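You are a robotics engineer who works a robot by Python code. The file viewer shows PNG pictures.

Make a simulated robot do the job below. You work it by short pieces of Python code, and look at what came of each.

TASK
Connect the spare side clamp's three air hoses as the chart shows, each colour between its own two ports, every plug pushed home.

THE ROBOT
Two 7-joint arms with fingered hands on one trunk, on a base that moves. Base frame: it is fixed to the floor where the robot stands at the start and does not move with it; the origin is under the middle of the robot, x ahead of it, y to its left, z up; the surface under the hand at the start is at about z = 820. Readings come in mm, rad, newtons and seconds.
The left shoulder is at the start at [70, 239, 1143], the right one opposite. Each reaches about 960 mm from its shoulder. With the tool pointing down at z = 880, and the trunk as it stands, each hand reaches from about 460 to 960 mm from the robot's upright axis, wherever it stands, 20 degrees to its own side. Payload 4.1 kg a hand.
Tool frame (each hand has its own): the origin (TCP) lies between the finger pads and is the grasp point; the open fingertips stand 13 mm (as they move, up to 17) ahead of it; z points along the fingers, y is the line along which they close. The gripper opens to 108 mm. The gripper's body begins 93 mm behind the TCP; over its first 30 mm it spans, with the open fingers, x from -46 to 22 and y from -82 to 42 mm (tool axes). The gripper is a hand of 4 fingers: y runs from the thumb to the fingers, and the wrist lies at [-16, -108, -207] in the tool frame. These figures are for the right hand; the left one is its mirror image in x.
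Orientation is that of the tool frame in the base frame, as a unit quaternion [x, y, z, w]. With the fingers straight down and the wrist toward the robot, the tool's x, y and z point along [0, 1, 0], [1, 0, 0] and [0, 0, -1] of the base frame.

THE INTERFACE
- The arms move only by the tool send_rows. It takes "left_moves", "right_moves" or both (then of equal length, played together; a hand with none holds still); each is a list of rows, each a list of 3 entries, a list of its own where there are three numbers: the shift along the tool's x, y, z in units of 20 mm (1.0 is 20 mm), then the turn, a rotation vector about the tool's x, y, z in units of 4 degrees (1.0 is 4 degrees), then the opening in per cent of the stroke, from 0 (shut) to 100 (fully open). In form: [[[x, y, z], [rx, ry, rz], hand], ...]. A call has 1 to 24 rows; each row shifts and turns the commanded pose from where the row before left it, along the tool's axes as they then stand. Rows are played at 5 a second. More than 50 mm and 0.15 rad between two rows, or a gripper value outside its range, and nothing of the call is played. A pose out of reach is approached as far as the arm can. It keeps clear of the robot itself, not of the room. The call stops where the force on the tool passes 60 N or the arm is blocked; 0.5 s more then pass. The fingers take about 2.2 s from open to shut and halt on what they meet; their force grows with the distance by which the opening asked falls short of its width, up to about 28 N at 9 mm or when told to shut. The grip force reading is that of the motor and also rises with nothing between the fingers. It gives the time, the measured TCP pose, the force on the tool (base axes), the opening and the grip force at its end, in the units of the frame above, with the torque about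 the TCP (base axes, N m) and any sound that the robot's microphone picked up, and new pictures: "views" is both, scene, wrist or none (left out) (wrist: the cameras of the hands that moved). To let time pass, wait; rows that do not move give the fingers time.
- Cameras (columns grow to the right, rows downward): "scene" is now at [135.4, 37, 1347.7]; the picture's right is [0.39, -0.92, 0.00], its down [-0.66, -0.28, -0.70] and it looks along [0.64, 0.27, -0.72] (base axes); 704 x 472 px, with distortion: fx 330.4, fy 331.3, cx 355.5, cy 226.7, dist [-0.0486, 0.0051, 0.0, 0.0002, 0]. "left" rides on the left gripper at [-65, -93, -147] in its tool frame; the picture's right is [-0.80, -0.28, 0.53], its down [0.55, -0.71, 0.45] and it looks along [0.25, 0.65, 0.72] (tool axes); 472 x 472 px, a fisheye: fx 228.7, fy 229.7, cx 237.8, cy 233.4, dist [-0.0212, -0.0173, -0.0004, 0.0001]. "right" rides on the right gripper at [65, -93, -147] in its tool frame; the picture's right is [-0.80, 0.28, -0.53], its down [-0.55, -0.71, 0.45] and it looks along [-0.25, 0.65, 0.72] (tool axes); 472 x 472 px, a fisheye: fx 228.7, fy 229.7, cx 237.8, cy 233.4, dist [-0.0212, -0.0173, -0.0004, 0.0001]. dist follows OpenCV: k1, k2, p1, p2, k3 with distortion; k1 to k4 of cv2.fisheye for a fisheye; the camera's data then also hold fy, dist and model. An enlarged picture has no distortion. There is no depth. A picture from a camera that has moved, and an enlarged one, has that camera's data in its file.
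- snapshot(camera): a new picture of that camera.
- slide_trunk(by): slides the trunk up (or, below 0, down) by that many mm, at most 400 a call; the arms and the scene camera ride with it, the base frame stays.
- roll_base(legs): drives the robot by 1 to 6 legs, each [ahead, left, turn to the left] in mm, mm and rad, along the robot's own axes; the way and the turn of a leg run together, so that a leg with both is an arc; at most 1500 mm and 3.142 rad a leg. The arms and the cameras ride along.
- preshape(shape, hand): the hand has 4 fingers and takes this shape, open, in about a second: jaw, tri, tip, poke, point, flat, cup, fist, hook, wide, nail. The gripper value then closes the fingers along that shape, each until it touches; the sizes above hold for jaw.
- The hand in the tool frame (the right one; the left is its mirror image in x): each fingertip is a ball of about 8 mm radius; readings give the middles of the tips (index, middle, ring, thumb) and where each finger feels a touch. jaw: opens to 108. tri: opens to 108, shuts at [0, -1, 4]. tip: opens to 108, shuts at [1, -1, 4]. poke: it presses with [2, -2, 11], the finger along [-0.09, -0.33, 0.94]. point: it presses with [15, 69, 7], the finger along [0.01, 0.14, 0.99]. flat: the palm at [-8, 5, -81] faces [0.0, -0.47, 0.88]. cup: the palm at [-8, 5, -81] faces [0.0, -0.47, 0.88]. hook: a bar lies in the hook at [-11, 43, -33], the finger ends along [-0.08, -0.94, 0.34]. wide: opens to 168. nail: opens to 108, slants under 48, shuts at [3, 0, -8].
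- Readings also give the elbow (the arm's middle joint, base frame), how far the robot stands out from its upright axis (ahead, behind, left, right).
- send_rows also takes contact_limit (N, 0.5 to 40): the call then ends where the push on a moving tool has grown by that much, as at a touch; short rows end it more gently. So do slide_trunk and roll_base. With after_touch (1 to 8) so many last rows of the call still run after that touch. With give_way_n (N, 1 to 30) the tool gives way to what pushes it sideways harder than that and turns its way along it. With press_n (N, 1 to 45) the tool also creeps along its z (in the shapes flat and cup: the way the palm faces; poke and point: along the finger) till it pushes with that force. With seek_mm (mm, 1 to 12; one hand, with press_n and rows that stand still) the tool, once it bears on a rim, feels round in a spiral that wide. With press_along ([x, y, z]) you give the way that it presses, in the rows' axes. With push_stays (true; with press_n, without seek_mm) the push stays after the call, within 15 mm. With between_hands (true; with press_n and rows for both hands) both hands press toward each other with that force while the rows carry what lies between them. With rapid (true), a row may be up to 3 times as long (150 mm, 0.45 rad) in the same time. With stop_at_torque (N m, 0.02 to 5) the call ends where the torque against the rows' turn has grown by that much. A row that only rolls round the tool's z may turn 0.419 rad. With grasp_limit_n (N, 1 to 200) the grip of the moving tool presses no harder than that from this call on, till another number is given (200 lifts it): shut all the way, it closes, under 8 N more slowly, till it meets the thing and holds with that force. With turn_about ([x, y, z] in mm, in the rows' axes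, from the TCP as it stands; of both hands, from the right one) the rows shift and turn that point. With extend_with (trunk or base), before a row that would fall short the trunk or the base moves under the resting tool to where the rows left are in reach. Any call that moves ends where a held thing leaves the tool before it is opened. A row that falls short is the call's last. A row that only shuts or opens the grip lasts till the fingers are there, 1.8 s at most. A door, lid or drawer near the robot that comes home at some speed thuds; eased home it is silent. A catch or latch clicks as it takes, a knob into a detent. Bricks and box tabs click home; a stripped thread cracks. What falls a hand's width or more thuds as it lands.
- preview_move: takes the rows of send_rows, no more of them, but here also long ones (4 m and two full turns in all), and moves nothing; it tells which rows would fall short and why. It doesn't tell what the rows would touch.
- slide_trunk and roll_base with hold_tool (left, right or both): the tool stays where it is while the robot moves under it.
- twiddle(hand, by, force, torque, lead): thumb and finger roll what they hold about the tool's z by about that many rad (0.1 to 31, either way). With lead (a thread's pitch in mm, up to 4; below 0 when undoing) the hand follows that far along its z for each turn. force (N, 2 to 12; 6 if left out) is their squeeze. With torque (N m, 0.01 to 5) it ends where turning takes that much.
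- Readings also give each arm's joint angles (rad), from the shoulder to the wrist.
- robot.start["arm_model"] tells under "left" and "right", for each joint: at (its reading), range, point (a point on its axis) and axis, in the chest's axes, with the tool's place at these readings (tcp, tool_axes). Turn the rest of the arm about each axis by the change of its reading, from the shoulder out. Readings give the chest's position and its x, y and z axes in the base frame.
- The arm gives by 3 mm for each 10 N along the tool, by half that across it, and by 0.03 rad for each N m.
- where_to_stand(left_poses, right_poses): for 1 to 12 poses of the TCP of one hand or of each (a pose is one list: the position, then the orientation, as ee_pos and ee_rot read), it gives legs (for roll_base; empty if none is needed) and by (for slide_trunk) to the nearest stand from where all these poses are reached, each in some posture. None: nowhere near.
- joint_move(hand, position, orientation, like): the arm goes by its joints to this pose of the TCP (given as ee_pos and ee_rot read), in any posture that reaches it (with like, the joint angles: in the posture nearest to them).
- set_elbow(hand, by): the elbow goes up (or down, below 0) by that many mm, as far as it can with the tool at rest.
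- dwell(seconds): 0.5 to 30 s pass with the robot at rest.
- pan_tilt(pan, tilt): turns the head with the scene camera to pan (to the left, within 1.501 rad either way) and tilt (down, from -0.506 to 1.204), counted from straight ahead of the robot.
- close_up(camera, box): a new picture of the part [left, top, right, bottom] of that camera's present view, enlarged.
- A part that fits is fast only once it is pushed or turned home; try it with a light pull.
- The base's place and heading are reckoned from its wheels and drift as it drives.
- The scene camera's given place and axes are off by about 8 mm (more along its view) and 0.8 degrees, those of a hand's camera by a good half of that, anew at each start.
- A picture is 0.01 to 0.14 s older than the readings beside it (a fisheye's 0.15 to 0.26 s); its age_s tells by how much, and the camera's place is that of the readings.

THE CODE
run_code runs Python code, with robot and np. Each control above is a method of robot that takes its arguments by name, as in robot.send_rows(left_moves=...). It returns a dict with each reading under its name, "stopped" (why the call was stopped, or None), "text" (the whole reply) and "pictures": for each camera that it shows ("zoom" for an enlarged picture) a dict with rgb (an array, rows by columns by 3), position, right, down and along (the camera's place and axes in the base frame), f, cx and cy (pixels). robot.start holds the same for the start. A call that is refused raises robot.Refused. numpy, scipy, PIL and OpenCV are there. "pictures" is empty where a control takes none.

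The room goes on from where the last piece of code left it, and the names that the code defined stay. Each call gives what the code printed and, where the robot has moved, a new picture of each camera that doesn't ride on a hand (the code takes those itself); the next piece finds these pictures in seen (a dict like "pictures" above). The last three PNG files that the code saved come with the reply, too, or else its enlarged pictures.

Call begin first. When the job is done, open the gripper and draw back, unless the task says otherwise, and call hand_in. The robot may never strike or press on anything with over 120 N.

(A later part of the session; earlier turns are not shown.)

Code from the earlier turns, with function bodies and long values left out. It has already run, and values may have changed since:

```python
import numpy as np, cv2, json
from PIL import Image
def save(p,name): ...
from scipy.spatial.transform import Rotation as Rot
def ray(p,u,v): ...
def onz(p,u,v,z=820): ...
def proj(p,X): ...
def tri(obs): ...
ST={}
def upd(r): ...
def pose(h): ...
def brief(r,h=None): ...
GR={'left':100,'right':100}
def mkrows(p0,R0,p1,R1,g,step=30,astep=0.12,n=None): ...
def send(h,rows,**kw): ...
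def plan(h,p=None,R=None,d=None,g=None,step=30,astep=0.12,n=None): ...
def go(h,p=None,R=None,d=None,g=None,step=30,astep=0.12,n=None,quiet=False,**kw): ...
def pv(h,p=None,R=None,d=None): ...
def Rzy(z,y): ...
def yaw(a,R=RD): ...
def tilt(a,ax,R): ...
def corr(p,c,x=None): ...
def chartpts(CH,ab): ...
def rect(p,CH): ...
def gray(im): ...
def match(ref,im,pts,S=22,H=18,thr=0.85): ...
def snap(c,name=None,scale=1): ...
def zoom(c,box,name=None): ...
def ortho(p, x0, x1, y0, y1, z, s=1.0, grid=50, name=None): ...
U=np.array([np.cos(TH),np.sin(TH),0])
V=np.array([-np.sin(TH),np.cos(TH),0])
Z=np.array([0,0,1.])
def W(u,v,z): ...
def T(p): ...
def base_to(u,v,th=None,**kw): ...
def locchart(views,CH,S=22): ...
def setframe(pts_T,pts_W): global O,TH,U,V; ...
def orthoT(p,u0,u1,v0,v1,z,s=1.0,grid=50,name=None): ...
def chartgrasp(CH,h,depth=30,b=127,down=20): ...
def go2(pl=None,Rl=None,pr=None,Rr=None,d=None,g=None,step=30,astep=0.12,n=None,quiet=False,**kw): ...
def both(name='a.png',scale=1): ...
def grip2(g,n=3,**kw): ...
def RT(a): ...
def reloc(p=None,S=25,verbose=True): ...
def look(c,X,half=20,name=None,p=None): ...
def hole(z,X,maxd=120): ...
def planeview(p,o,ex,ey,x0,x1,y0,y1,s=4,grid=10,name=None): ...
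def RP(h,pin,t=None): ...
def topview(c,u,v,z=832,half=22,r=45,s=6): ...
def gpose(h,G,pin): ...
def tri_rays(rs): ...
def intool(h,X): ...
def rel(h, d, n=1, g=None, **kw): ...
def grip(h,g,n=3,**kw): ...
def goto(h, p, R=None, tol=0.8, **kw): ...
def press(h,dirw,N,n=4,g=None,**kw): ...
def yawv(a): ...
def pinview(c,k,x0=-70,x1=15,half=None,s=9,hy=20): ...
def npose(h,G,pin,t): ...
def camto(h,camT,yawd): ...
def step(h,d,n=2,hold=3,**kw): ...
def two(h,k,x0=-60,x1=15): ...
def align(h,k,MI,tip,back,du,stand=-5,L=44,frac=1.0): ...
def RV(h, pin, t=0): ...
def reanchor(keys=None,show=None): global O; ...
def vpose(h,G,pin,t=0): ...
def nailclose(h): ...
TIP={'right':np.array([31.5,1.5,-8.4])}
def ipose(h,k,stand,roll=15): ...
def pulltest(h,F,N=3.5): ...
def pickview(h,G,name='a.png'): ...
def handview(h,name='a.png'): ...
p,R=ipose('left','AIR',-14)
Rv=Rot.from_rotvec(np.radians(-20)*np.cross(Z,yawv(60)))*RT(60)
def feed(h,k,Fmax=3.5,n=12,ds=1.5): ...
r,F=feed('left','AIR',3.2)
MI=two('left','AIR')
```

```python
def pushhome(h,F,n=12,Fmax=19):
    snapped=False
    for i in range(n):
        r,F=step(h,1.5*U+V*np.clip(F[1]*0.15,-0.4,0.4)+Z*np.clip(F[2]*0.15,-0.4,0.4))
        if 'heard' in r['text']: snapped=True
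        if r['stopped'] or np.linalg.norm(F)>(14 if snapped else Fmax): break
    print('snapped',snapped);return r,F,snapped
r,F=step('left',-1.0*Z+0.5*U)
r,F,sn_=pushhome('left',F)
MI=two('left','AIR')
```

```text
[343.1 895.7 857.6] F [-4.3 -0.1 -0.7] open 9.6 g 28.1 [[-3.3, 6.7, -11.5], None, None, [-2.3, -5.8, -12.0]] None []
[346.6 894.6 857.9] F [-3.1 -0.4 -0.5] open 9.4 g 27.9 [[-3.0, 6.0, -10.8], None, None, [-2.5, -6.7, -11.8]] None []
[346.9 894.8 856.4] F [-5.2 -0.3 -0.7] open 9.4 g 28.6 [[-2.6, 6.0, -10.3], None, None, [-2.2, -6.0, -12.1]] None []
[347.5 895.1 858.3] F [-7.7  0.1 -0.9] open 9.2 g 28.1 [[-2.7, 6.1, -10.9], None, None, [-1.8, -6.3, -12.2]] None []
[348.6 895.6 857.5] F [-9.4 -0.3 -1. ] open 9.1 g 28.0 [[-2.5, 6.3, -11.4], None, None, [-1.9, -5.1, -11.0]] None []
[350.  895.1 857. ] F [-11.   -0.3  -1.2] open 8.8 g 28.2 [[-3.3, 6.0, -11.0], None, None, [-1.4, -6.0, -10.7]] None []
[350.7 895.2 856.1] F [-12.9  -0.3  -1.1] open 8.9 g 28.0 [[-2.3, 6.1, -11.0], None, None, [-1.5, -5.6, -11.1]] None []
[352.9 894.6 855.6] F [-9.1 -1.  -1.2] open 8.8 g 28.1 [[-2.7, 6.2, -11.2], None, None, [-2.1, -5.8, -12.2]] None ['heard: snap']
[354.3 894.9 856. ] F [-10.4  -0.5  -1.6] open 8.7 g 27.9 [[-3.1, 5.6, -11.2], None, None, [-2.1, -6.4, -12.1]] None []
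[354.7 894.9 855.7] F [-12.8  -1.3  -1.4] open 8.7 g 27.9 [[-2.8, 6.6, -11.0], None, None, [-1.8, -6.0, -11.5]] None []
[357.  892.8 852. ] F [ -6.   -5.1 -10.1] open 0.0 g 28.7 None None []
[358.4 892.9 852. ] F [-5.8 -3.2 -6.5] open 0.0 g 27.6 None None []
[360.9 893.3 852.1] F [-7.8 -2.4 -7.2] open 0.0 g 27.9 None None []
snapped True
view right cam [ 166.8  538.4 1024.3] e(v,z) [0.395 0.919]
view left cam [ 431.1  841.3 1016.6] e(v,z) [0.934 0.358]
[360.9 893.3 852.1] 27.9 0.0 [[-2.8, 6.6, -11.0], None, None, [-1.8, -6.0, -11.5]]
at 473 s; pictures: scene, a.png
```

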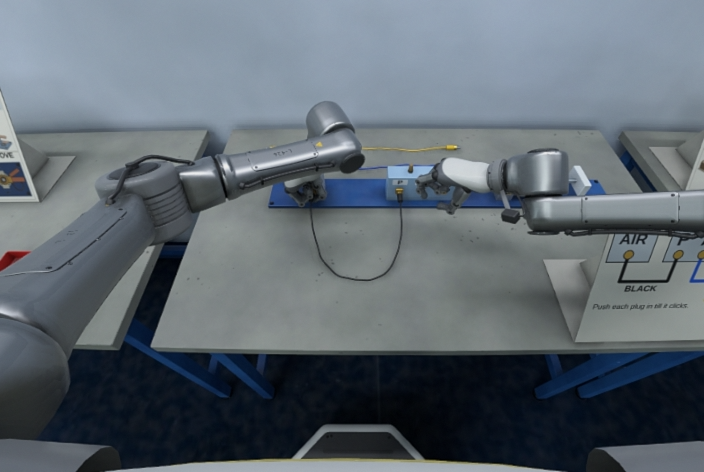

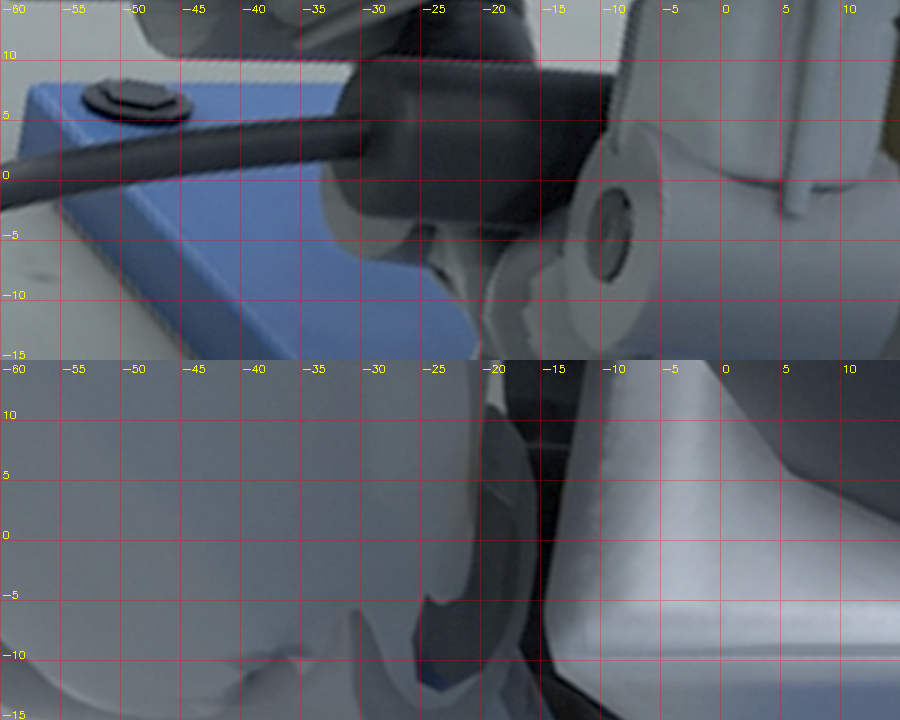

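```python
r=rel('left',-2*U,3,g=26);r,F=step('left',-5*U,3);brief(r,'left')
r=upd(robot.dwell(seconds=0.6))
i1,_=pinview('right','AIR',-60,15,s=12,hy=15)
r=go('left',d=-8*U+45*Z,step=6,contact_limit=3);robot.dwell(seconds=0.5)
i2,_=pinview('right','AIR',-60,15,s=12,hy=15)
Image.fromarray(np.vstack([i1,i2])).save('a.png')
```

```text
[357.1 895.  855.8] F [ 0.1 -0.  -0. ] open 28.7 g 0.1 None None []
left t 477.1 pos [715.2, 417.6, 855.8] y [ 0.07   0.965 -0.251] z [-0.037 -0.249 -0.968] F [-0.4, 0.1, 0.6] M [0.01, -0.01, 0.02] open 28.7 g 0.1 stop None
  > left_mean force: [0.08, -0.01, -0.05]
  > right_mean force: [0.17, 0.21, -0.47]
  > left joints allow a turn about the tool's z of: [3.84, -0.698]
view right cam [ 166.9  538.5 1024.3] e(v,z) [0.395 0.919]
left t 480.0 pos [705.4, 418.1, 899.7] y [ 0.066  0.965 -0.253] z [-0.035 -0.251 -0.967] F [-0.7, -0.6, -0.6] M [0.0, -0.03, -0.02] open 28.7 g 0.1 stop None
  > left joints allow a turn about the tool's z of: [4.363, -0.349]
view right cam [ 166.9  538.5 1024.3] e(v,z) [0.395 0.919]
at 481 s; pictures: scene, a.png
```

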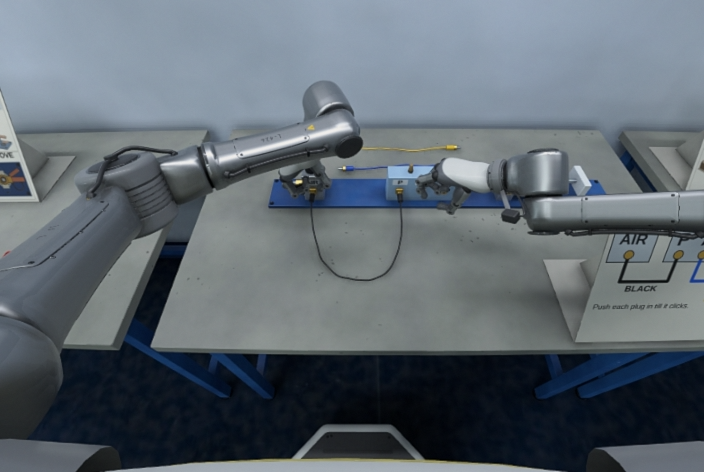

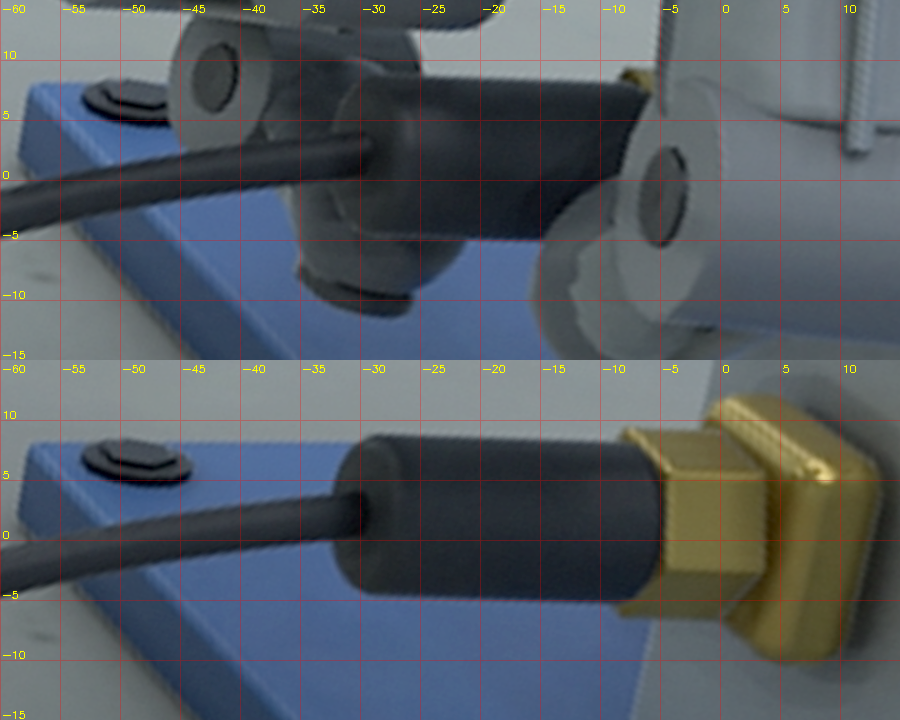

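```python
_,R=pose('left')
r=goto('left',W(352,894.5,860.5),R,step=6,contact_limit=3)
r=grip('left',0,7,grasp_limit_n=18)
r,F=step('left',[0,0,0])
r,F=pulltest('left',F)
grip('left',26,3)
r=go('left',d=-8*U+45*Z,step=6,contact_limit=3);robot.dwell(seconds=0.5)
i2,_=pinview('right','AIR',-60,15,s=12,hy=15)
Image.fromarray(i2).save('a.png')
```

```text
left t 485.5 pos [710.5, 417.5, 861.3] y [ 0.068  0.965 -0.253] z [-0.037 -0.251 -0.967] F [-1.9, -0.4, -0.2] M [0.0, -0.03, -0.03] open 7.8 g 17.9 stop None
  > left_mean force: [-0.6, 0.05, 0.14]
  > left_touch: [[-2.6, 8.3, -8.6], -, -, [-1.0, -4.3, -10.5]]
  > right_mean force: [0.07, 0.01, 0.07]
  > left joints allow a turn about the tool's z of: [4.014, -0.524]
[352.3 894.3 861.3] F [-1.4 -0.6  0. ] open 7.8 g 17.7 [[-1.8, 7.6, -9.5], None, None, [-2.0, -4.6, -9.6]] None []
[352.3 894.4 861.3] F [-1.6 -0.2  0. ] open 7.8 g 18.1 [[-2.6, 9.0, -9.2], None, None, [-2.3, -5.7, -10.5]] None []
[351.9 894.2 861.1] F [ 2.  -0.1 -0.2] open 7.8 g 18.2 [[-3.0, 8.8, -8.7], None, None, [-1.9, -5.4, -10.1]] None []
[353.1 894.4 860.1] F [ 5.6 -0.3 -0.2] open 8.2 g 18.3 [[-3.3, 8.2, -9.4], None, None, [-1.9, -5.6, -9.8]] None []
[353.6 894.3 859.9] F [ 1.1 -0.1  0.3] open 8.6 g 18.1 [[-2.8, 7.3, -9.3], None, None, [-1.9, -4.3, -11.1]] None []
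left t 495.1 pos [711.7, 417.3, 860.7] y [ 0.068  0.966 -0.251] z [-0.035 -0.249 -0.968] F [-0.2, 0.5, -0.1] M [-0.03, -0.02, 0.03] open 28.1 g 0.1 stop None
  > left_mean force: [-0.07, 0.19, -0.65]
  > right_mean force: [0.14, 0.12, 0.15]
  > left joints allow a turn about the tool's z of: [4.014, -0.524]
left t 497.3 pos [700.7, 417.3, 905.7] y [ 0.068  0.966 -0.251] z [-0.035 -0.249 -0.968] F [0.3, -0.8, -0.2] M [-0.03, -0.01, 0.0] open 28.1 g 0.0 stop None
  > left joints allow a turn about the tool's z of: [6.283, -0.349]
view right cam [ 166.9  538.5 1024.3] e(v,z) [0.395 0.919]
at 498 s; pictures: scene, a.png
```

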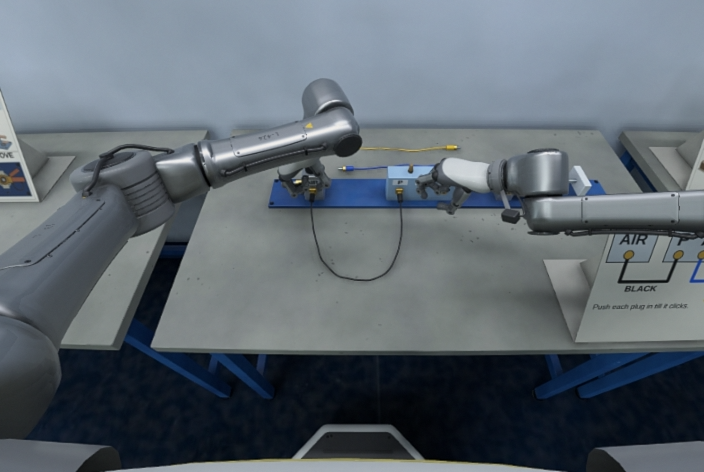

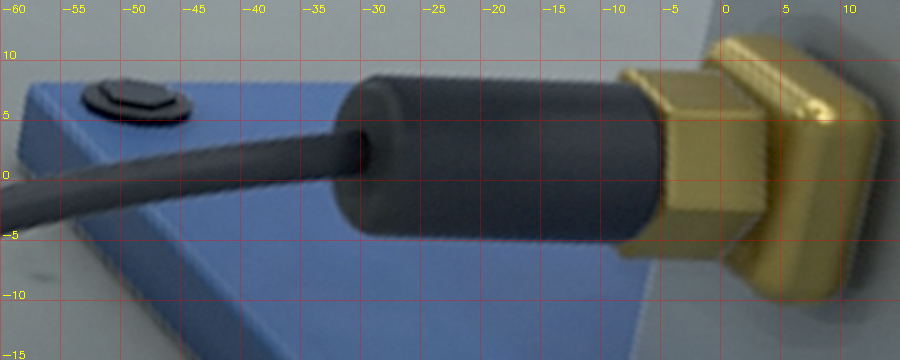

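```python
go('left',W(300,910,1010),quiet=True);go('right',W(280,600,1030),quiet=True)
go2(W(280,1050,1150),RT(0),W(280,530,1150),RT(0),quiet=True)
r=upd(robot.slide_trunk(by=90));print(r['stopped'],r['chest position'])
CHT=np.array([[163,361,1087],[162,-58,1087],[11,-57,827],[13,363,827.]])
def armpts(h):
    p,R=pose(h);c=np.array(ST['chest position']);ax=np.array(ST['chest axes']);s=1 if h=='left' else -1
    return c+ax[0]*66+ax[1]*237*s,np.array(ST[h+'_elbow']),p+R.apply([16*s,-108,-207]),p,p+R.apply([-65*s,-93,-147])
def clear(h,verbose=True):
    S,E,Wr,P,C=[T(x) for x in armpts(h)]
    a,b=np.meshgrid(np.linspace(0,1,22),np.linspace(0,1,16));a=a.ravel()[:,None];b=b.ravel()[:,None]
    G=(1-b)*((1-a)*CHT[0]+a*CHT[1])+b*((1-a)*CHT[3]+a*CHT[2]);out=[]
    for A,B in((S,E),(E,Wr),(Wr,P),(C,C+1e-3)):
        t=np.clip((G-A)@(B-A)/((B-A)@(B-A)),0,1)[:,None];out.append(round(float(np.linalg.norm(G-A-t*(B-A),axis=1).min())))
    if verbose: print(h,'axis-to-chart upper/fore/hand/cam',out,'elbow',E,'wrist',Wr,'q',ST[h+'_joint angles'])
    return out
clear('right');clear('left')
r=upd(robot.roll_base(legs=[[0,-215,0],[90,0,0]]));print(r['stopped'],T(r['robot x, y, heading'][:2]+[0]),r['robot x, y, heading'][2])
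clear('right')
reanchor()
Image.fromarray(np.hstack([topview('scene',507,815,830,r=60,s=6),topview('scene',535,275,830,r=60,s=6)])).save('a.png')
```

```text
None [29.6, 393.2, 1355.5]
right axis-to-chart upper/fore/hand/cam [475, 389, 256, 380] elbow [ -46.5  256.9 1531.1] wrist [ 174.2  511.7 1446.8] q [1.913, 1.417, -1.922, 2.295, 1.077, -0.977, 1.466]
left axis-to-chart upper/fore/hand/cam [829, 795, 719, 696] elbow [ -42.2 1337.4 1468.9] wrist [ 175.6 1068.3 1448.7] q [1.517, 1.421, -1.421, 2.288, 1.094, -1.178, 1.353]
None [-230.2  571.6    0. ] -0.122
right axis-to-chart upper/fore/hand/cam [416, 376, 259, 324] elbow [  42.9   41.4 1533.2] wrist [ 262.6  296.2 1449.1] q [1.913, 1.421, -1.922, 2.299, 1.077, -0.979, 1.466]
A [-2.8  1.9  0. ]
B [-2.9  1.8  0. ]
PUSH [-3.2  1.8  0. ]
PULL [-3.3  1.8  0. ]
frame [ 247.5 -423.9    0. ] -7.14 res [0.1 0.1 0.  0.1]
at 509 s; pictures: scene, a.png
```

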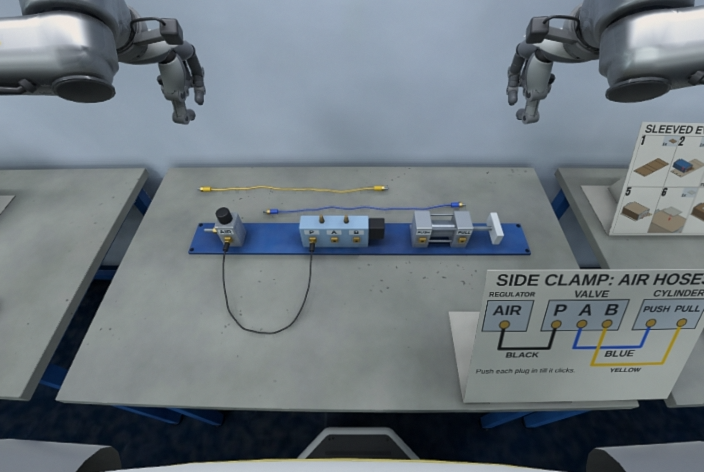

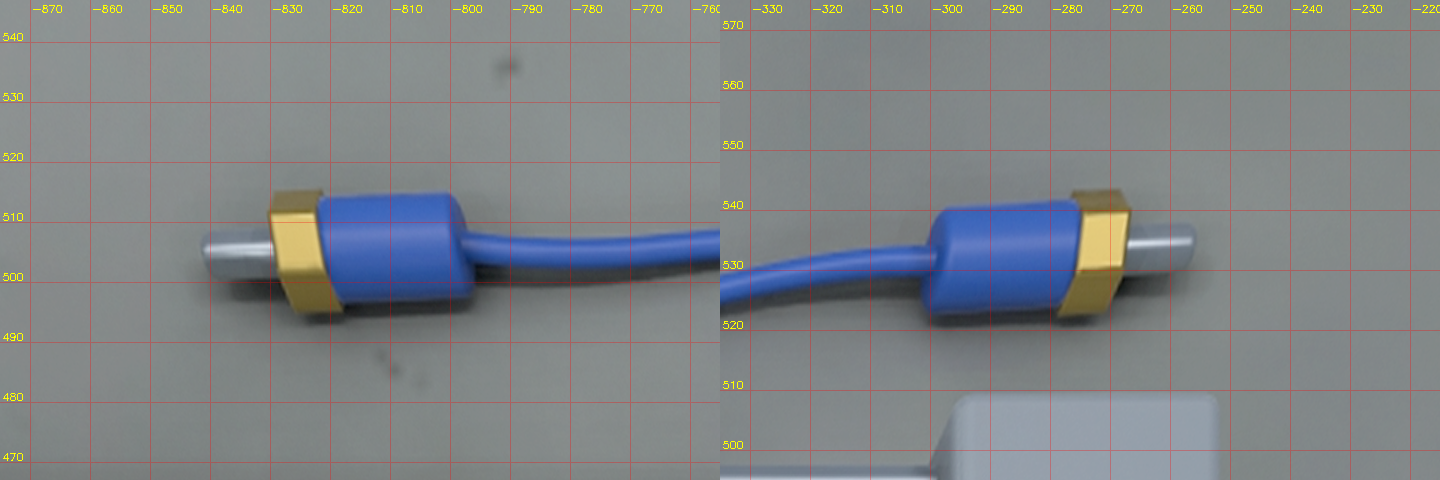

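```python
def npose(h,G,pin,t):
    R=RP(h,pin,t);return np.array(G)-R.apply([1.8 if h=='right' else -1.5,0,-8]),R
pl,Rl=npose('left',W(505.7,809.5,830),V-0.03*U,5);pr,Rr=npose('right',W(532,288,830),-V+0.057*U,0)
pv('left',pl,Rl);pv('right',pr,Rr)
go2(pl+280*Z,Rl,pr+280*Z,Rr,g=24,quiet=True);clear('right')
go2(pl+170*Z,Rl,pr+170*Z,Rr,quiet=True);clear('right')
go2(pl+100*Z,Rl,pr+100*Z,Rr,quiet=True,contact_limit=4);clear('right');clear('left')
both()
```

```text
every row is in reach
left fingertips at the last pose, as now bent (base frame): [[872.0, 315.0, 829.0], [847.0, 324.0, 874.0], [844.0, 341.0, 884.0], [828.0, 320.0, 831.0]]
every row is in reach
right fingertips at the last pose, as now bent (base frame): [[832.0, -208.0, 827.0], [807.0, -216.0, 871.0], [802.0, -234.0, 880.0], [789.0, -206.0, 829.0]]
right axis-to-chart upper/fore/hand/cam [350, 317, 335, 317] elbow [ 152.3   97.9 1450.1] wrist [ 426.3  261.5 1307.4] q [1.613, 1.091, -1.963, 1.691, 1.004, -0.62, 1.304]
right axis-to-chart upper/fore/hand/cam [284, 239, 285, 278] elbow [ 168.6  103.1 1371.6] wrist [ 424.8  263.3 1198.2] q [1.367, 0.99, -1.899, 1.553, 0.742, -0.565, 1.456]
right axis-to-chart upper/fore/hand/cam [222, 185, 267, 274] elbow [ 167.6  118.9 1308.9] wrist [ 426.1  264.9 1129.6] q [1.222, 0.899, -1.847, 1.41, 0.637, -0.517, 1.478]
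left axis-to-chart upper/fore/hand/cam [609, 505, 505, 448] elbow [ 160.1 1016.9 1271.2] wrist [ 396.8  807.  1130.6] q [1.094, 0.845, -1.602, 1.534, 0.543, -0.885, 1.445]
at 517 s; pictures: scene, a.png
```

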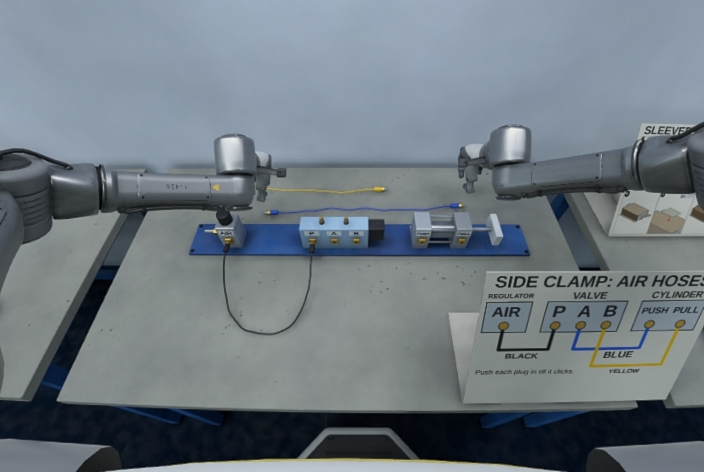

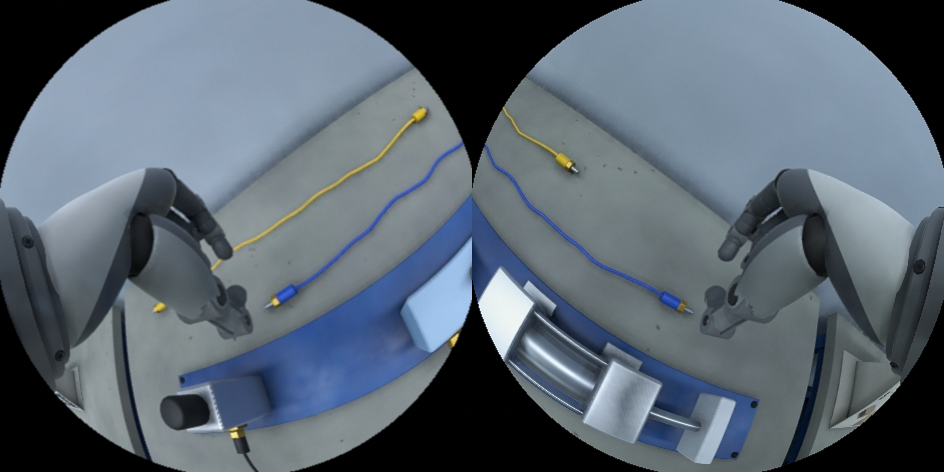

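```python
go2(pl+40*Z,Rl,pr+40*Z,Rr,quiet=True,step=10,contact_limit=3);clear('right')
r=go2(pl+5*Z+2*U,Rl,pr+6*Z,Rr,step=6,contact_limit=3);clear('right');print(T(r['left_ee_pos']),T(r['right_ee_pos']),T(pl),T(pr))
if not r['stopped']:
    r=rel('left',20*U,10,contact_limit=3);r=rel('left',-6*U,3);brief(r,'left')
robot.dwell(seconds=0.5)
pickview('left',W(520,809.5,830),'a.png');pickview('right',W(532,288,830),'b.png');print(T(ST['left_ee_pos']),T(ST['right_ee_pos']))
```

```text
right axis-to-chart upper/fore/hand/cam [175, 145, 264, 284] elbow [ 170.8  136.6 1262. ] wrist [ 426.   264.3 1068.5] q [1.114, 0.805, -1.829, 1.244, 0.559, -0.45, 1.503]
left t 522.1 pos [852.8, 319.7, 826.9] y [ 0.995 -0.098 -0.001] z [ 0.007  0.082 -0.997] F [0.5, 0.1, 1.0] M [0.03, 0.01, 0.02] open 28.0 g 0.1 stop None
right t 522.1 pos [811.0, -203.7, 828.5] y [ 0.997 -0.073  0.001] z [ 0.001  0.001 -1.   ] F [0.5, 0.2, -0.2] M [-0.02, 0.01, 0.0] open 25.5 g 0.0 stop None
  > left joints allow a turn about the tool's z of: [0.873, -1.396]
  > right joints allow a turn about the tool's z of: [1.396, -0.873]
right axis-to-chart upper/fore/hand/cam [149, 119, 267, 294] elbow [ 165.   145.4 1236. ] wrist [ 424.4  266.7 1035.3] q [1.049, 0.749, -1.791, 1.15, 0.52, -0.419, 1.508]
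[508.1 813.1 826.9] [531.8 288.5 828.5] [505.6 811.7 822.2] [532.1 286.2 822. ]
left t 525.4 pos [867.1, 318.1, 828.3] y [ 0.995 -0.096  0.   ] z [ 0.008  0.083 -0.997] F [0.0, 0.0, 0.4] M [-0.01, 0.0, 0.02] open 28.1 g 0.0 stop None
  > left joints allow a turn about the tool's z of: [1.047, -1.222]
[522.5 813.3 828.3] [531.7 288.2 828.6]
at 526 s; pictures: scene, a.png, b.png
```

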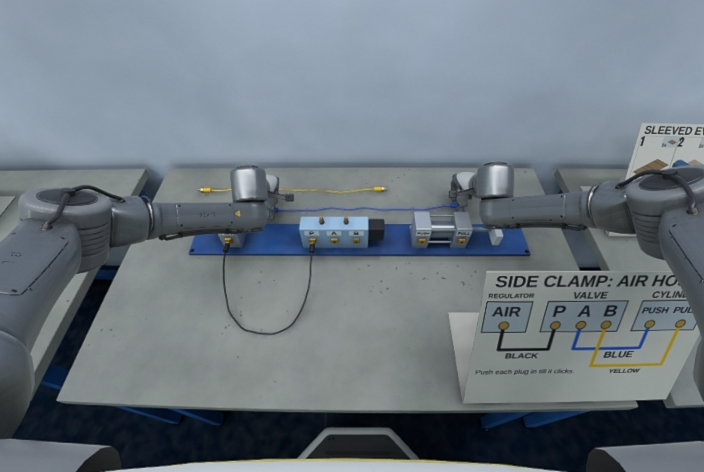

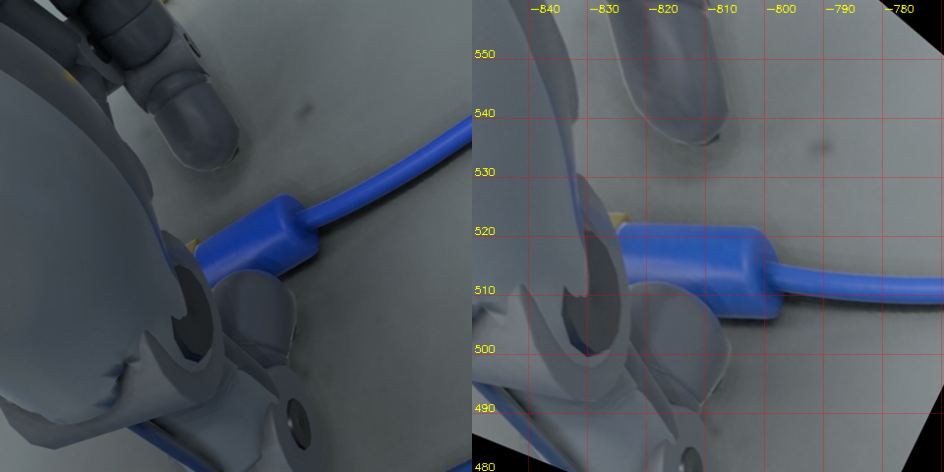

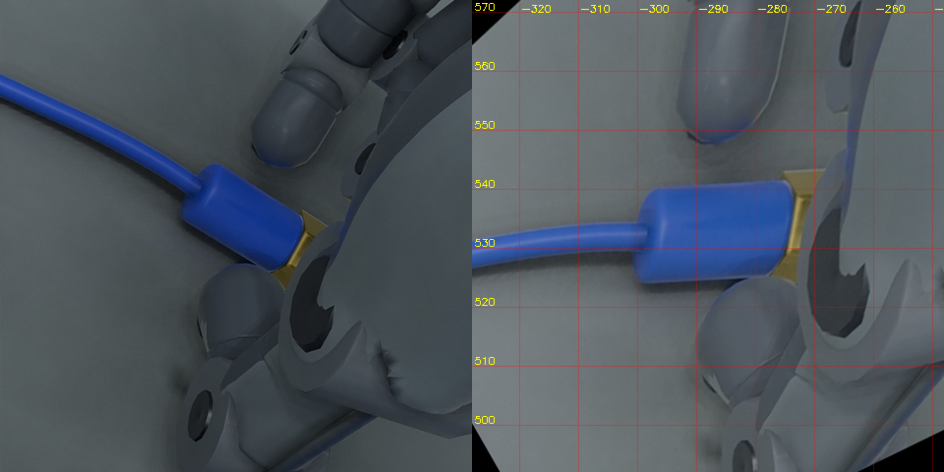

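```python
def nailclose(h,lift=True):
    def pr_(N,n,**kw):
        if 'g' in kw: GR[h]=kw.pop('g')
        _,R=pose(h);r=send(h,[[[0,0,0],[0,0,0],GR[h]]]*n,press_n=N,press_along=R.inv().apply(-Z).tolist(),**kw)
        print('  ',T(r[h+'_ee_pos']),r[h+'_ft_force'],r[h+'_opening'],r[h+'_grasp_force'],r.get(h+'_touch'),r['stopped']);return r
    r=pr_(3,8)
    for i in range(2):
        if not r.get(h+'_touch') or r[h+'_ft_force'][2]<1.8: r=pr_(3,5)
    r=pr_(3,10,g=0,grasp_limit_n=6)
    r=pr_(2,6,g=0,grasp_limit_n=28)
    if lift: r=rel(h,8*Z,3);print('  lifted',T(r[h+'_ee_pos']),r[h+'_opening'],r[h+'_grasp_force'],r.get(h+'_touch'),r['stopped'])
    return r
rel('left',-5.5*U-1*V-3*Z,3);rel('right',0.8*U-1*V-3*Z,2)
nailclose('left');nailclose('right')
r=upd(robot.dwell(seconds=2));brief(r)
a=look('left',pose('left')[0],45);b=look('right',pose('right')[0],45)
Image.fromarray(np.hstack([a['rgb'],b['rgb']]).astype(np.uint8)).save('a.png')
```

```text
[516.6 810.9 821. ] [-0.1, 0.2, 2.9] 26.7 0.0 [[-5.1, 17.5, 0.9], None, None, None] None
   [516.1 810.6 820.6] [0.0, 0.5, 2.4] 10.9 6.5 [[-3.5, 6.3, -5.9], None, None, [-2.1, -5.6, -7.9]] None
   [516.1 810.2 820.4] [0.0, 0.3, 2.3] 9.1 27.9 [[-2.6, 6.0, -8.4], None, None, [-2.2, -5.9, -7.9]] None
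  lifted [516.3 810.8 828.4] 9.2 28.2 [[-3.0, 6.6, -8.5], None, None, [-1.9, -6.2, -8.5]] None
   [531.2 286.2 820.4] [0.3, -0.1, 3.8] 26.2 0.0 [[5.2, 18.4, 1.4], None, None, None] None
   [531.5 285.7 819.4] [-0.5, -0.2, 2.9] 11.3 6.1 [[4.1, 8.2, -5.5], None, None, [1.9, -6.1, -8.5]] None
   [531.1 287.4 819.4] [-1.4, 0.6, 3.7] 10.4 28.2 [[3.0, 6.5, -8.4], None, None, [2.2, -5.7, -8.9]] None
  lifted [530.8 286.5 825.1] 10.2 28.0 [[2.4, 7.6, -7.5], None, None, [1.7, -5.8, -8.9]] None
left t 546.4 pos [860.6, 316.3, 828.3] y [ 0.995 -0.095  0.002] z [ 0.01   0.082 -0.997] F [-0.1, 0.0, -0.3] M [0.01, -0.04, 0.01] open 8.9 g 27.9 stop None
right t 546.4 pos [810.3, -205.8, 825.1] y [ 0.997 -0.073  0.001] z [ 0.001  0.001 -1.   ] F [-0.5, 1.4, 0.4] M [-0.03, -0.01, 0.03] open 10.1 g 28.4 stop None
  > left_mean force: [-0.06, -0.21, -0.21]
  > left_touch: [[-1.9, 7.4, -7.3], -, -, [-1.7, -5.3, -8.4]]
  > right_mean force: [-0.12, -0.18, -0.22]
  > right_touch: [[3.2, 8.3, -8.7], -, -, [1.7, -5.7, -9.3]]
at 546 s; pictures: scene, a.png
```

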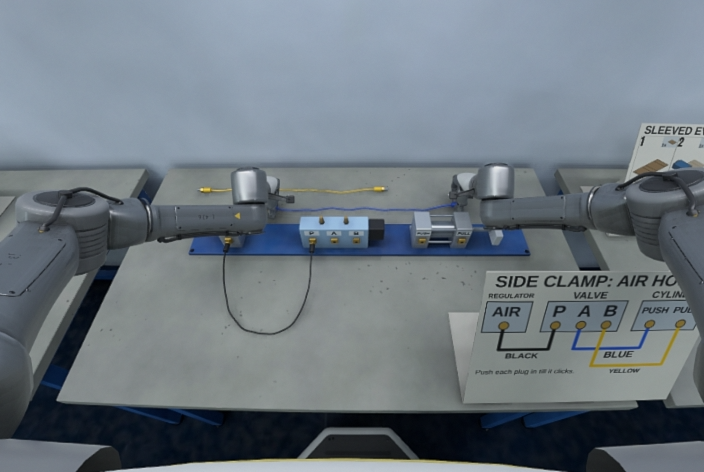

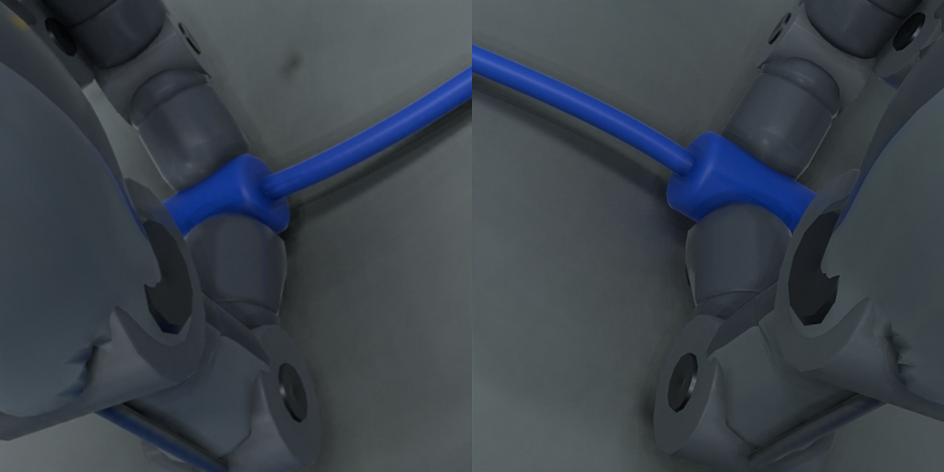

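```python
pl,_=pose('left');pr,_=pose('right')
r=go2(pl+60*Z-6*V,None,pr+63*Z+6*V,None,step=10,contact_limit=4,quiet=True)
pl,_=pose('left');pr,_=pose('right')
if not r['stopped']: r=go2(pl+170*Z-3*V,None,pr+170*Z+3*V,None,step=15)
clear('right');both()
```

```text
left t 552.4 pos [859.8, 306.9, 1058.3] y [ 0.995 -0.097 -0.007] z [ 0.001  0.082 -0.997] F [-0.4, 0.1, -1.5] M [0.02, 0.01, 0.0] open 8.8 g 27.1 stop None
right t 552.4 pos [812.9, -196.8, 1058.8] y [ 0.997 -0.073  0.001] z [ 0.002  0.004 -1.   ] F [-0.3, 0.5, 0.7] M [-0.01, -0.02, 0.02] open 10.2 g 27.9 stop None
  > left_touch: [[-2.3, 6.6, -8.0], -, -, [-0.6, -6.6, -6.6]]
  > right_touch: [[3.1, 7.1, -8.1], -, -, [1.7, -6.6, -8.2]]
  > left joints allow a turn about the tool's z of: [1.92, -2.094]
  > right joints allow a turn about the tool's z of: [2.094, -0.349]
right axis-to-chart upper/fore/hand/cam [319, 283, 315, 298] elbow [ 158.2   99.1 1410.8] wrist [ 425.5  273.2 1265.6] q [1.487, 1.054, -1.871, 1.665, 0.89, -0.654, 1.358]
at 553 s; pictures: scene, a.png
```

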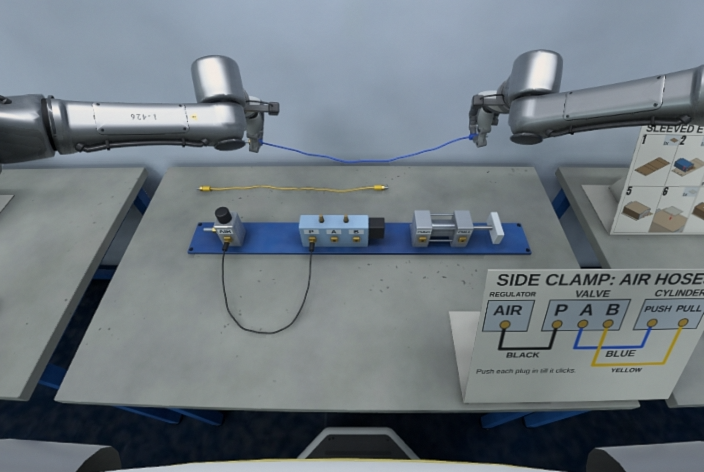

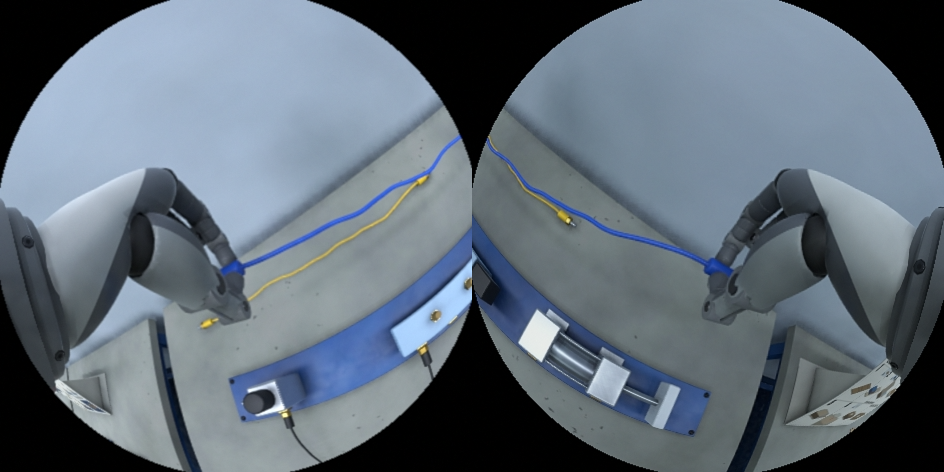

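```python
r=upd(robot.roll_base(legs=[[-110,170,0]]));print(r['stopped'],T(r['robot x, y, heading'][:2]+[0]),T(r['left_ee_pos']),T(r['right_ee_pos']));clear('right')
if not r['stopped']: r=go2(W(250,945,1070),RP('left',yawv(85),5),W(250,450,1070),RP('right',yawv(-85),0),step=15,quiet=True);clear('right')
if not r['stopped']: r=go2(W(235,860,1065),RP('left',yawv(55),5),W(235,510,1065),RP('right',yawv(-40),0),step=15,astep=0.07,quiet=True);clear('right')
if not r['stopped']: r=go2(W(235,800,1040),RP('left',yawv(25),5),W(235,560,1040),RP('right',yawv(5),0),step=15,astep=0.07);clear('right')
both()
```

```text
None [-348.3  730.3    0. ] [ 404.1  964.9 1057.9] [ 419.7  459.8 1058.7]
right axis-to-chart upper/fore/hand/cam [346, 233, 231, 255] elbow [  46.3  261.6 1412.5] wrist [ 312.4  438.  1265.5] q [1.487, 1.054, -1.871, 1.665, 0.892, -0.654, 1.358]
right axis-to-chart upper/fore/hand/cam [399, 200, 107, 194] elbow [ -49.4  179.  1424.7] wrist [ 142.8  424.1 1275.3] q [1.389, 1.381, -1.857, 2.234, 0.529, -0.841, 1.595]
right axis-to-chart upper/fore/hand/cam [421, 196, 138, 179] elbow [ -21.8  205.9 1465.2] wrist [ 177.7  415.8 1275. ] q [1.613, 1.3, -2.112, 2.15, 0.836, -0.276, 0.791]
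left t 564.0 pos [580.1, 340.9, 1039.9] y [ 0.301 -0.954  0.004] z [ 0.089  0.024 -0.996] F [0.4, -0.6, 0.3] M [0.03, 0.01, -0.03] open 8.3 g 27.8 stop None
right t 564.0 pos [549.3, 101.7, 1038.4] y [ 0.04   0.999 -0.004] z [-0.004 -0.004 -1.   ] F [0.0, 0.4, 0.2] M [-0.05, -0.01, 0.06] open 10.1 g 27.7 stop None
  > left_touch: [[-2.1, 7.2, -7.4], -, -, [-1.3, -6.0, -6.3]]
  > right_touch: [[3.5, 6.9, -9.2], -, -, [2.5, -5.8, -8.6]]
  > left joints allow a turn about the tool's z of: [0.175, -2.443]
  > right joints allow a turn about the tool's z of: [3.142, -6.283]
right axis-to-chart upper/fore/hand/cam [420, 208, 177, 142] elbow [  68.2  323.7 1501.8] wrist [ 259.9  453.7 1245.8] q [1.824, 0.911, -2.553, 1.744, 0.3, 0.524, 0.902]
at 564 s; pictures: scene, a.png
```

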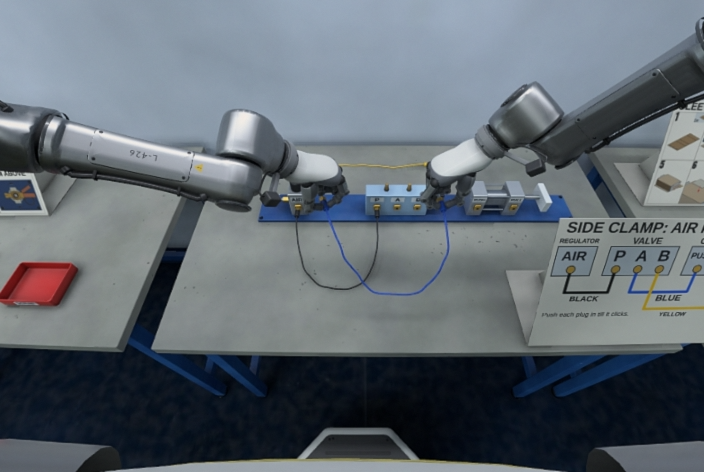

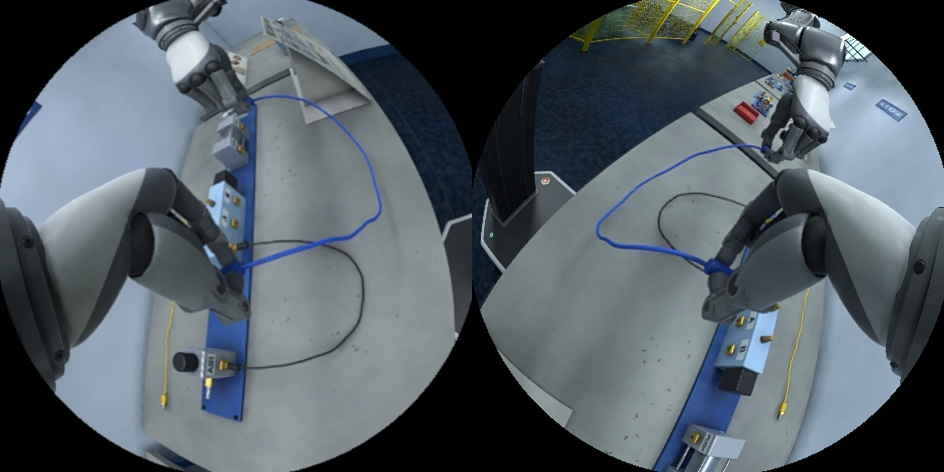

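```python
for z,u in((980,255),(930,270),(885,282),(845,290)):
    r=go2(W(u,790,z),None,W(u,580,z),None,step=12,quiet=True,contact_limit=4);c=clear('right')
    if r['stopped'] or c[1]<110: break
```

```text
right axis-to-chart upper/fore/hand/cam [351, 186, 185, 133] elbow [  87.2  328.3 1429.4] wrist [ 280.4  475.9 1185. ] q [1.62, 0.843, -2.389, 1.562, 0.152, 0.517, 1.018]
right axis-to-chart upper/fore/hand/cam [301, 159, 183, 131] elbow [  93.6  332.7 1379.3] wrist [ 298.2  472.9 1138.5] q [1.492, 0.791, -2.318, 1.407, 0.096, 0.559, 1.035]
right axis-to-chart upper/fore/hand/cam [255, 135, 185, 147] elbow [  96.6  348.6 1333.2] wrist [ 308.2  476.  1093.2] q [1.393, 0.716, -2.297, 1.26, 0.119, 0.59, 0.995]
right axis-to-chart upper/fore/hand/cam [218, 111, 194, 163] elbow [  97.3  360.1 1294.6] wrist [ 316.   475.2 1052.2] q [1.297, 0.649, -2.264, 1.105, 0.105, 0.639, 0.984]
at 575 s; pictures: scene
```

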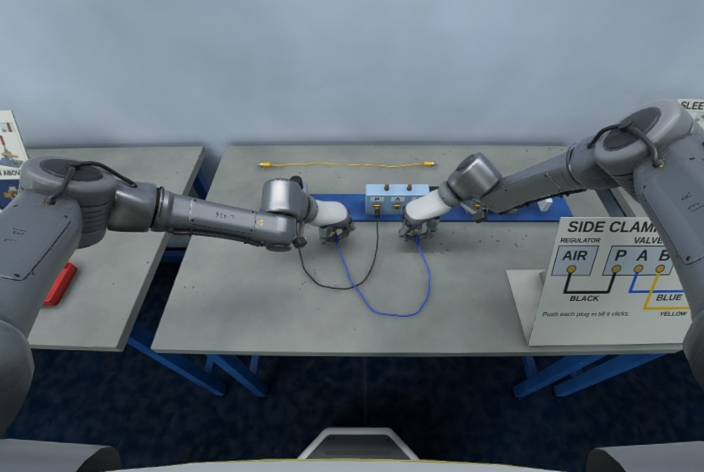

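```python
r=go2(W(292,790,829),None,W(295,595,828),None,step=5,quiet=True,contact_limit=3);clear('right')
for h in('left','right'):
    r=rel(h,-7*Z,7,contact_limit=2);print(h,T(r[h+'_ee_pos']),r['stopped'])
r=grip2(24,3)
r=go2(d=60*Z,step=12,quiet=True,contact_limit=4)
r=go2(W(280,900,1000),None,W(280,580,1000),None,quiet=True);clear('right')
go2(W(260,1020,1080),RT(-20),W(280,500,1100),RT(0),quiet=True);clear('right')
reanchor()
Image.fromarray(np.hstack([topview('scene',292,790,830,r=60,s=6),topview('scene',295,595,830,r=60,s=6)])).save('a.png')
```

```text
right axis-to-chart upper/fore/hand/cam [200, 108, 210, 182] elbow [  95.6  377.3 1274.3] wrist [ 320.7  488.8 1034.3] q [1.262, 0.59, -2.262, 1.021, 0.122, 0.656, 0.984]
left [292.7 789.9 822.4] stopped in row 7 (left hand): the force on the tool changed by as much as was asked; the commanded pose now lies on the row's line, as far along as the tool got
right [295.7 594.6 821.5] None
left t 582.1 pos [635.8, 323.4, 822.4] y [ 0.301 -0.954  0.004] z [ 0.087  0.024 -0.996] F [0.3, -0.8, 1.1] M [0.03, 0.02, -0.01] open 25.5 g 0.0 stop None
right t 582.1 pos [613.4, 128.4, 819.3] y [ 0.04   0.999 -0.004] z [-0.006 -0.004 -1.   ] F [0.4, -0.1, 1.3] M [0.03, 0.0, 0.01] open 20.9 g 0.1 stop None
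  > left_mean force: [0.14, -0.03, -0.05]
  > right_mean force: [-0.09, 0.02, 1.08]
  > right_touch: [[6.4, 13.9, -0.2], -, -, -]
  > left joints allow a turn about the tool's z of: [0.175, -2.967]
  > right joints allow a turn about the tool's z of: [3.84, -0.524]
right axis-to-chart upper/fore/hand/cam [345, 207, 206, 148] elbow [  85.8  319.5 1423.6] wrist [ 306.2  474.5 1206. ] q [1.569, 0.857, -2.269, 1.435, -0.047, 0.62, 1.197]
right axis-to-chart upper/fore/hand/cam [429, 254, 175, 262] elbow [  12.2  240.1 1489.9] wrist [ 171.1  485.7 1307.9] q [1.73, 1.19, -2.149, 2.185, 0.609, -0.85, 1.855]
A [ 1.4 -1.9  0. ]
B [ 1.4 -2.   0. ]
PUSH [ 1.3 -1.9  0. ]
PULL [ 1.2 -1.9  0. ]
frame [ 248.3 -425.8    0. ] -7.17 res [0.  0.1 0.1 0.1]
at 592 s; pictures: scene, a.png
```

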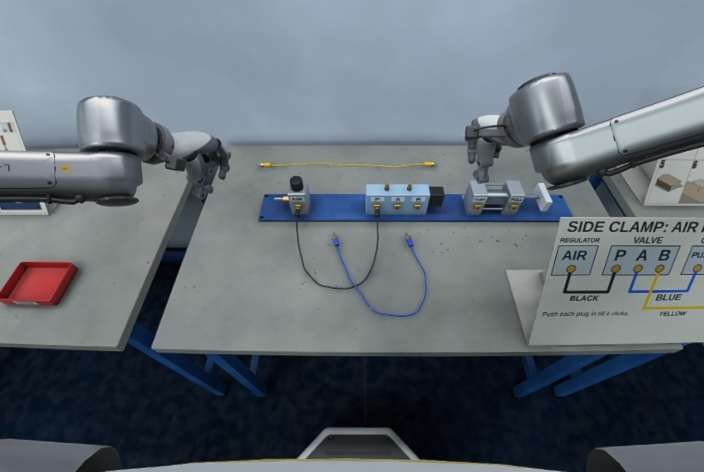

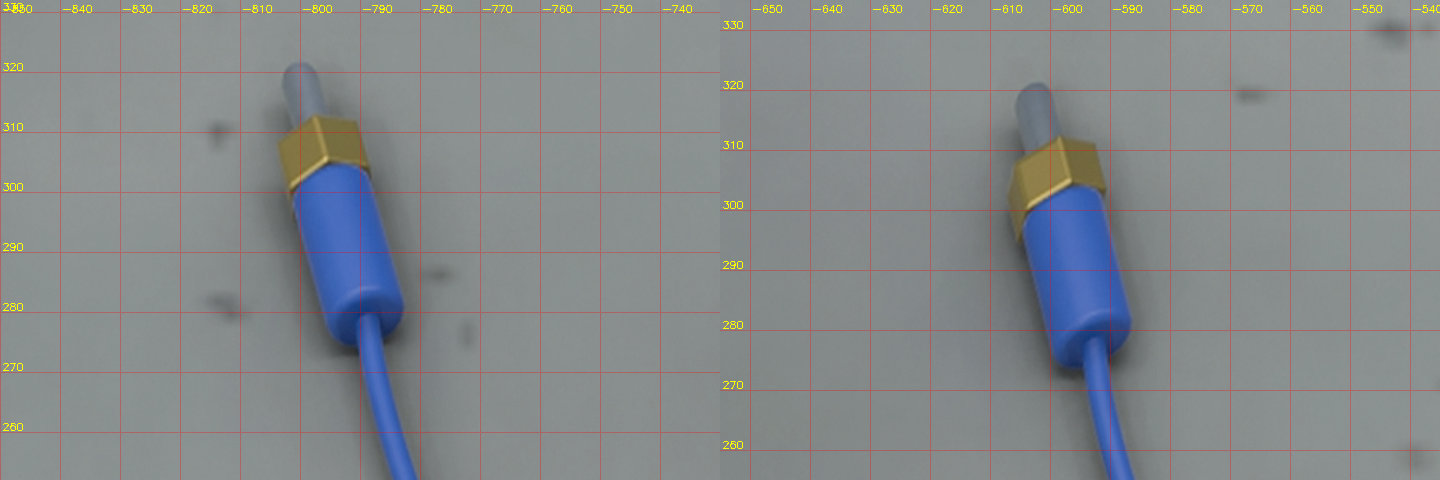

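```python
pr,Rr=vpose('right',W(290.2,595.5,830),yawv(13.5))
pv('right',pr+140*Z,Rr)
go('right',W(290,560,1040),RT(-40),quiet=True);clear('right')
goto('right',pr+80*Z,Rr);clear('right')
r=goto('right',pr+7*Z,Rr,step=10,contact_limit=3);clear('right');print(T(r['right_ee_pos']),T(pr))
robot.dwell(seconds=0.5)
pickview('right',W(290.2,595.5,830))
```

```text
every row is in reach
right fingertips at the last pose, as now bent (base frame): [[613.0, 107.0, 968.0], [600.0, 130.0, 1012.0], [581.0, 131.0, 1021.0], [607.0, 149.0, 970.0]]
right axis-to-chart upper/fore/hand/cam [356, 276, 236, 337] elbow [  93.4  344.7 1436.3] wrist [ 198.6  615.7 1245.3] q [1.632, 0.829, -2.011, 2.042, 0.927, -1.346, 2.461]
right axis-to-chart upper/fore/hand/cam [248, 230, 307, 380] elbow [ 118.2  443.5 1316.4] wrist [ 247.9  695.1 1108.7] q [1.396, 0.473, -1.936, 1.583, 1.204, -1.504, 2.887]
right axis-to-chart upper/fore/hand/cam [208, 199, 329, 395] elbow [ 110.1  467.  1258.3] wrist [ 248.8  696.6 1036.6] q [1.281, 0.375, -1.977, 1.393, 1.15, -1.421, 2.854]
[289.  596.  829.1] [288.4 595.1 822. ]
at 600 s; pictures: scene, a.png
```

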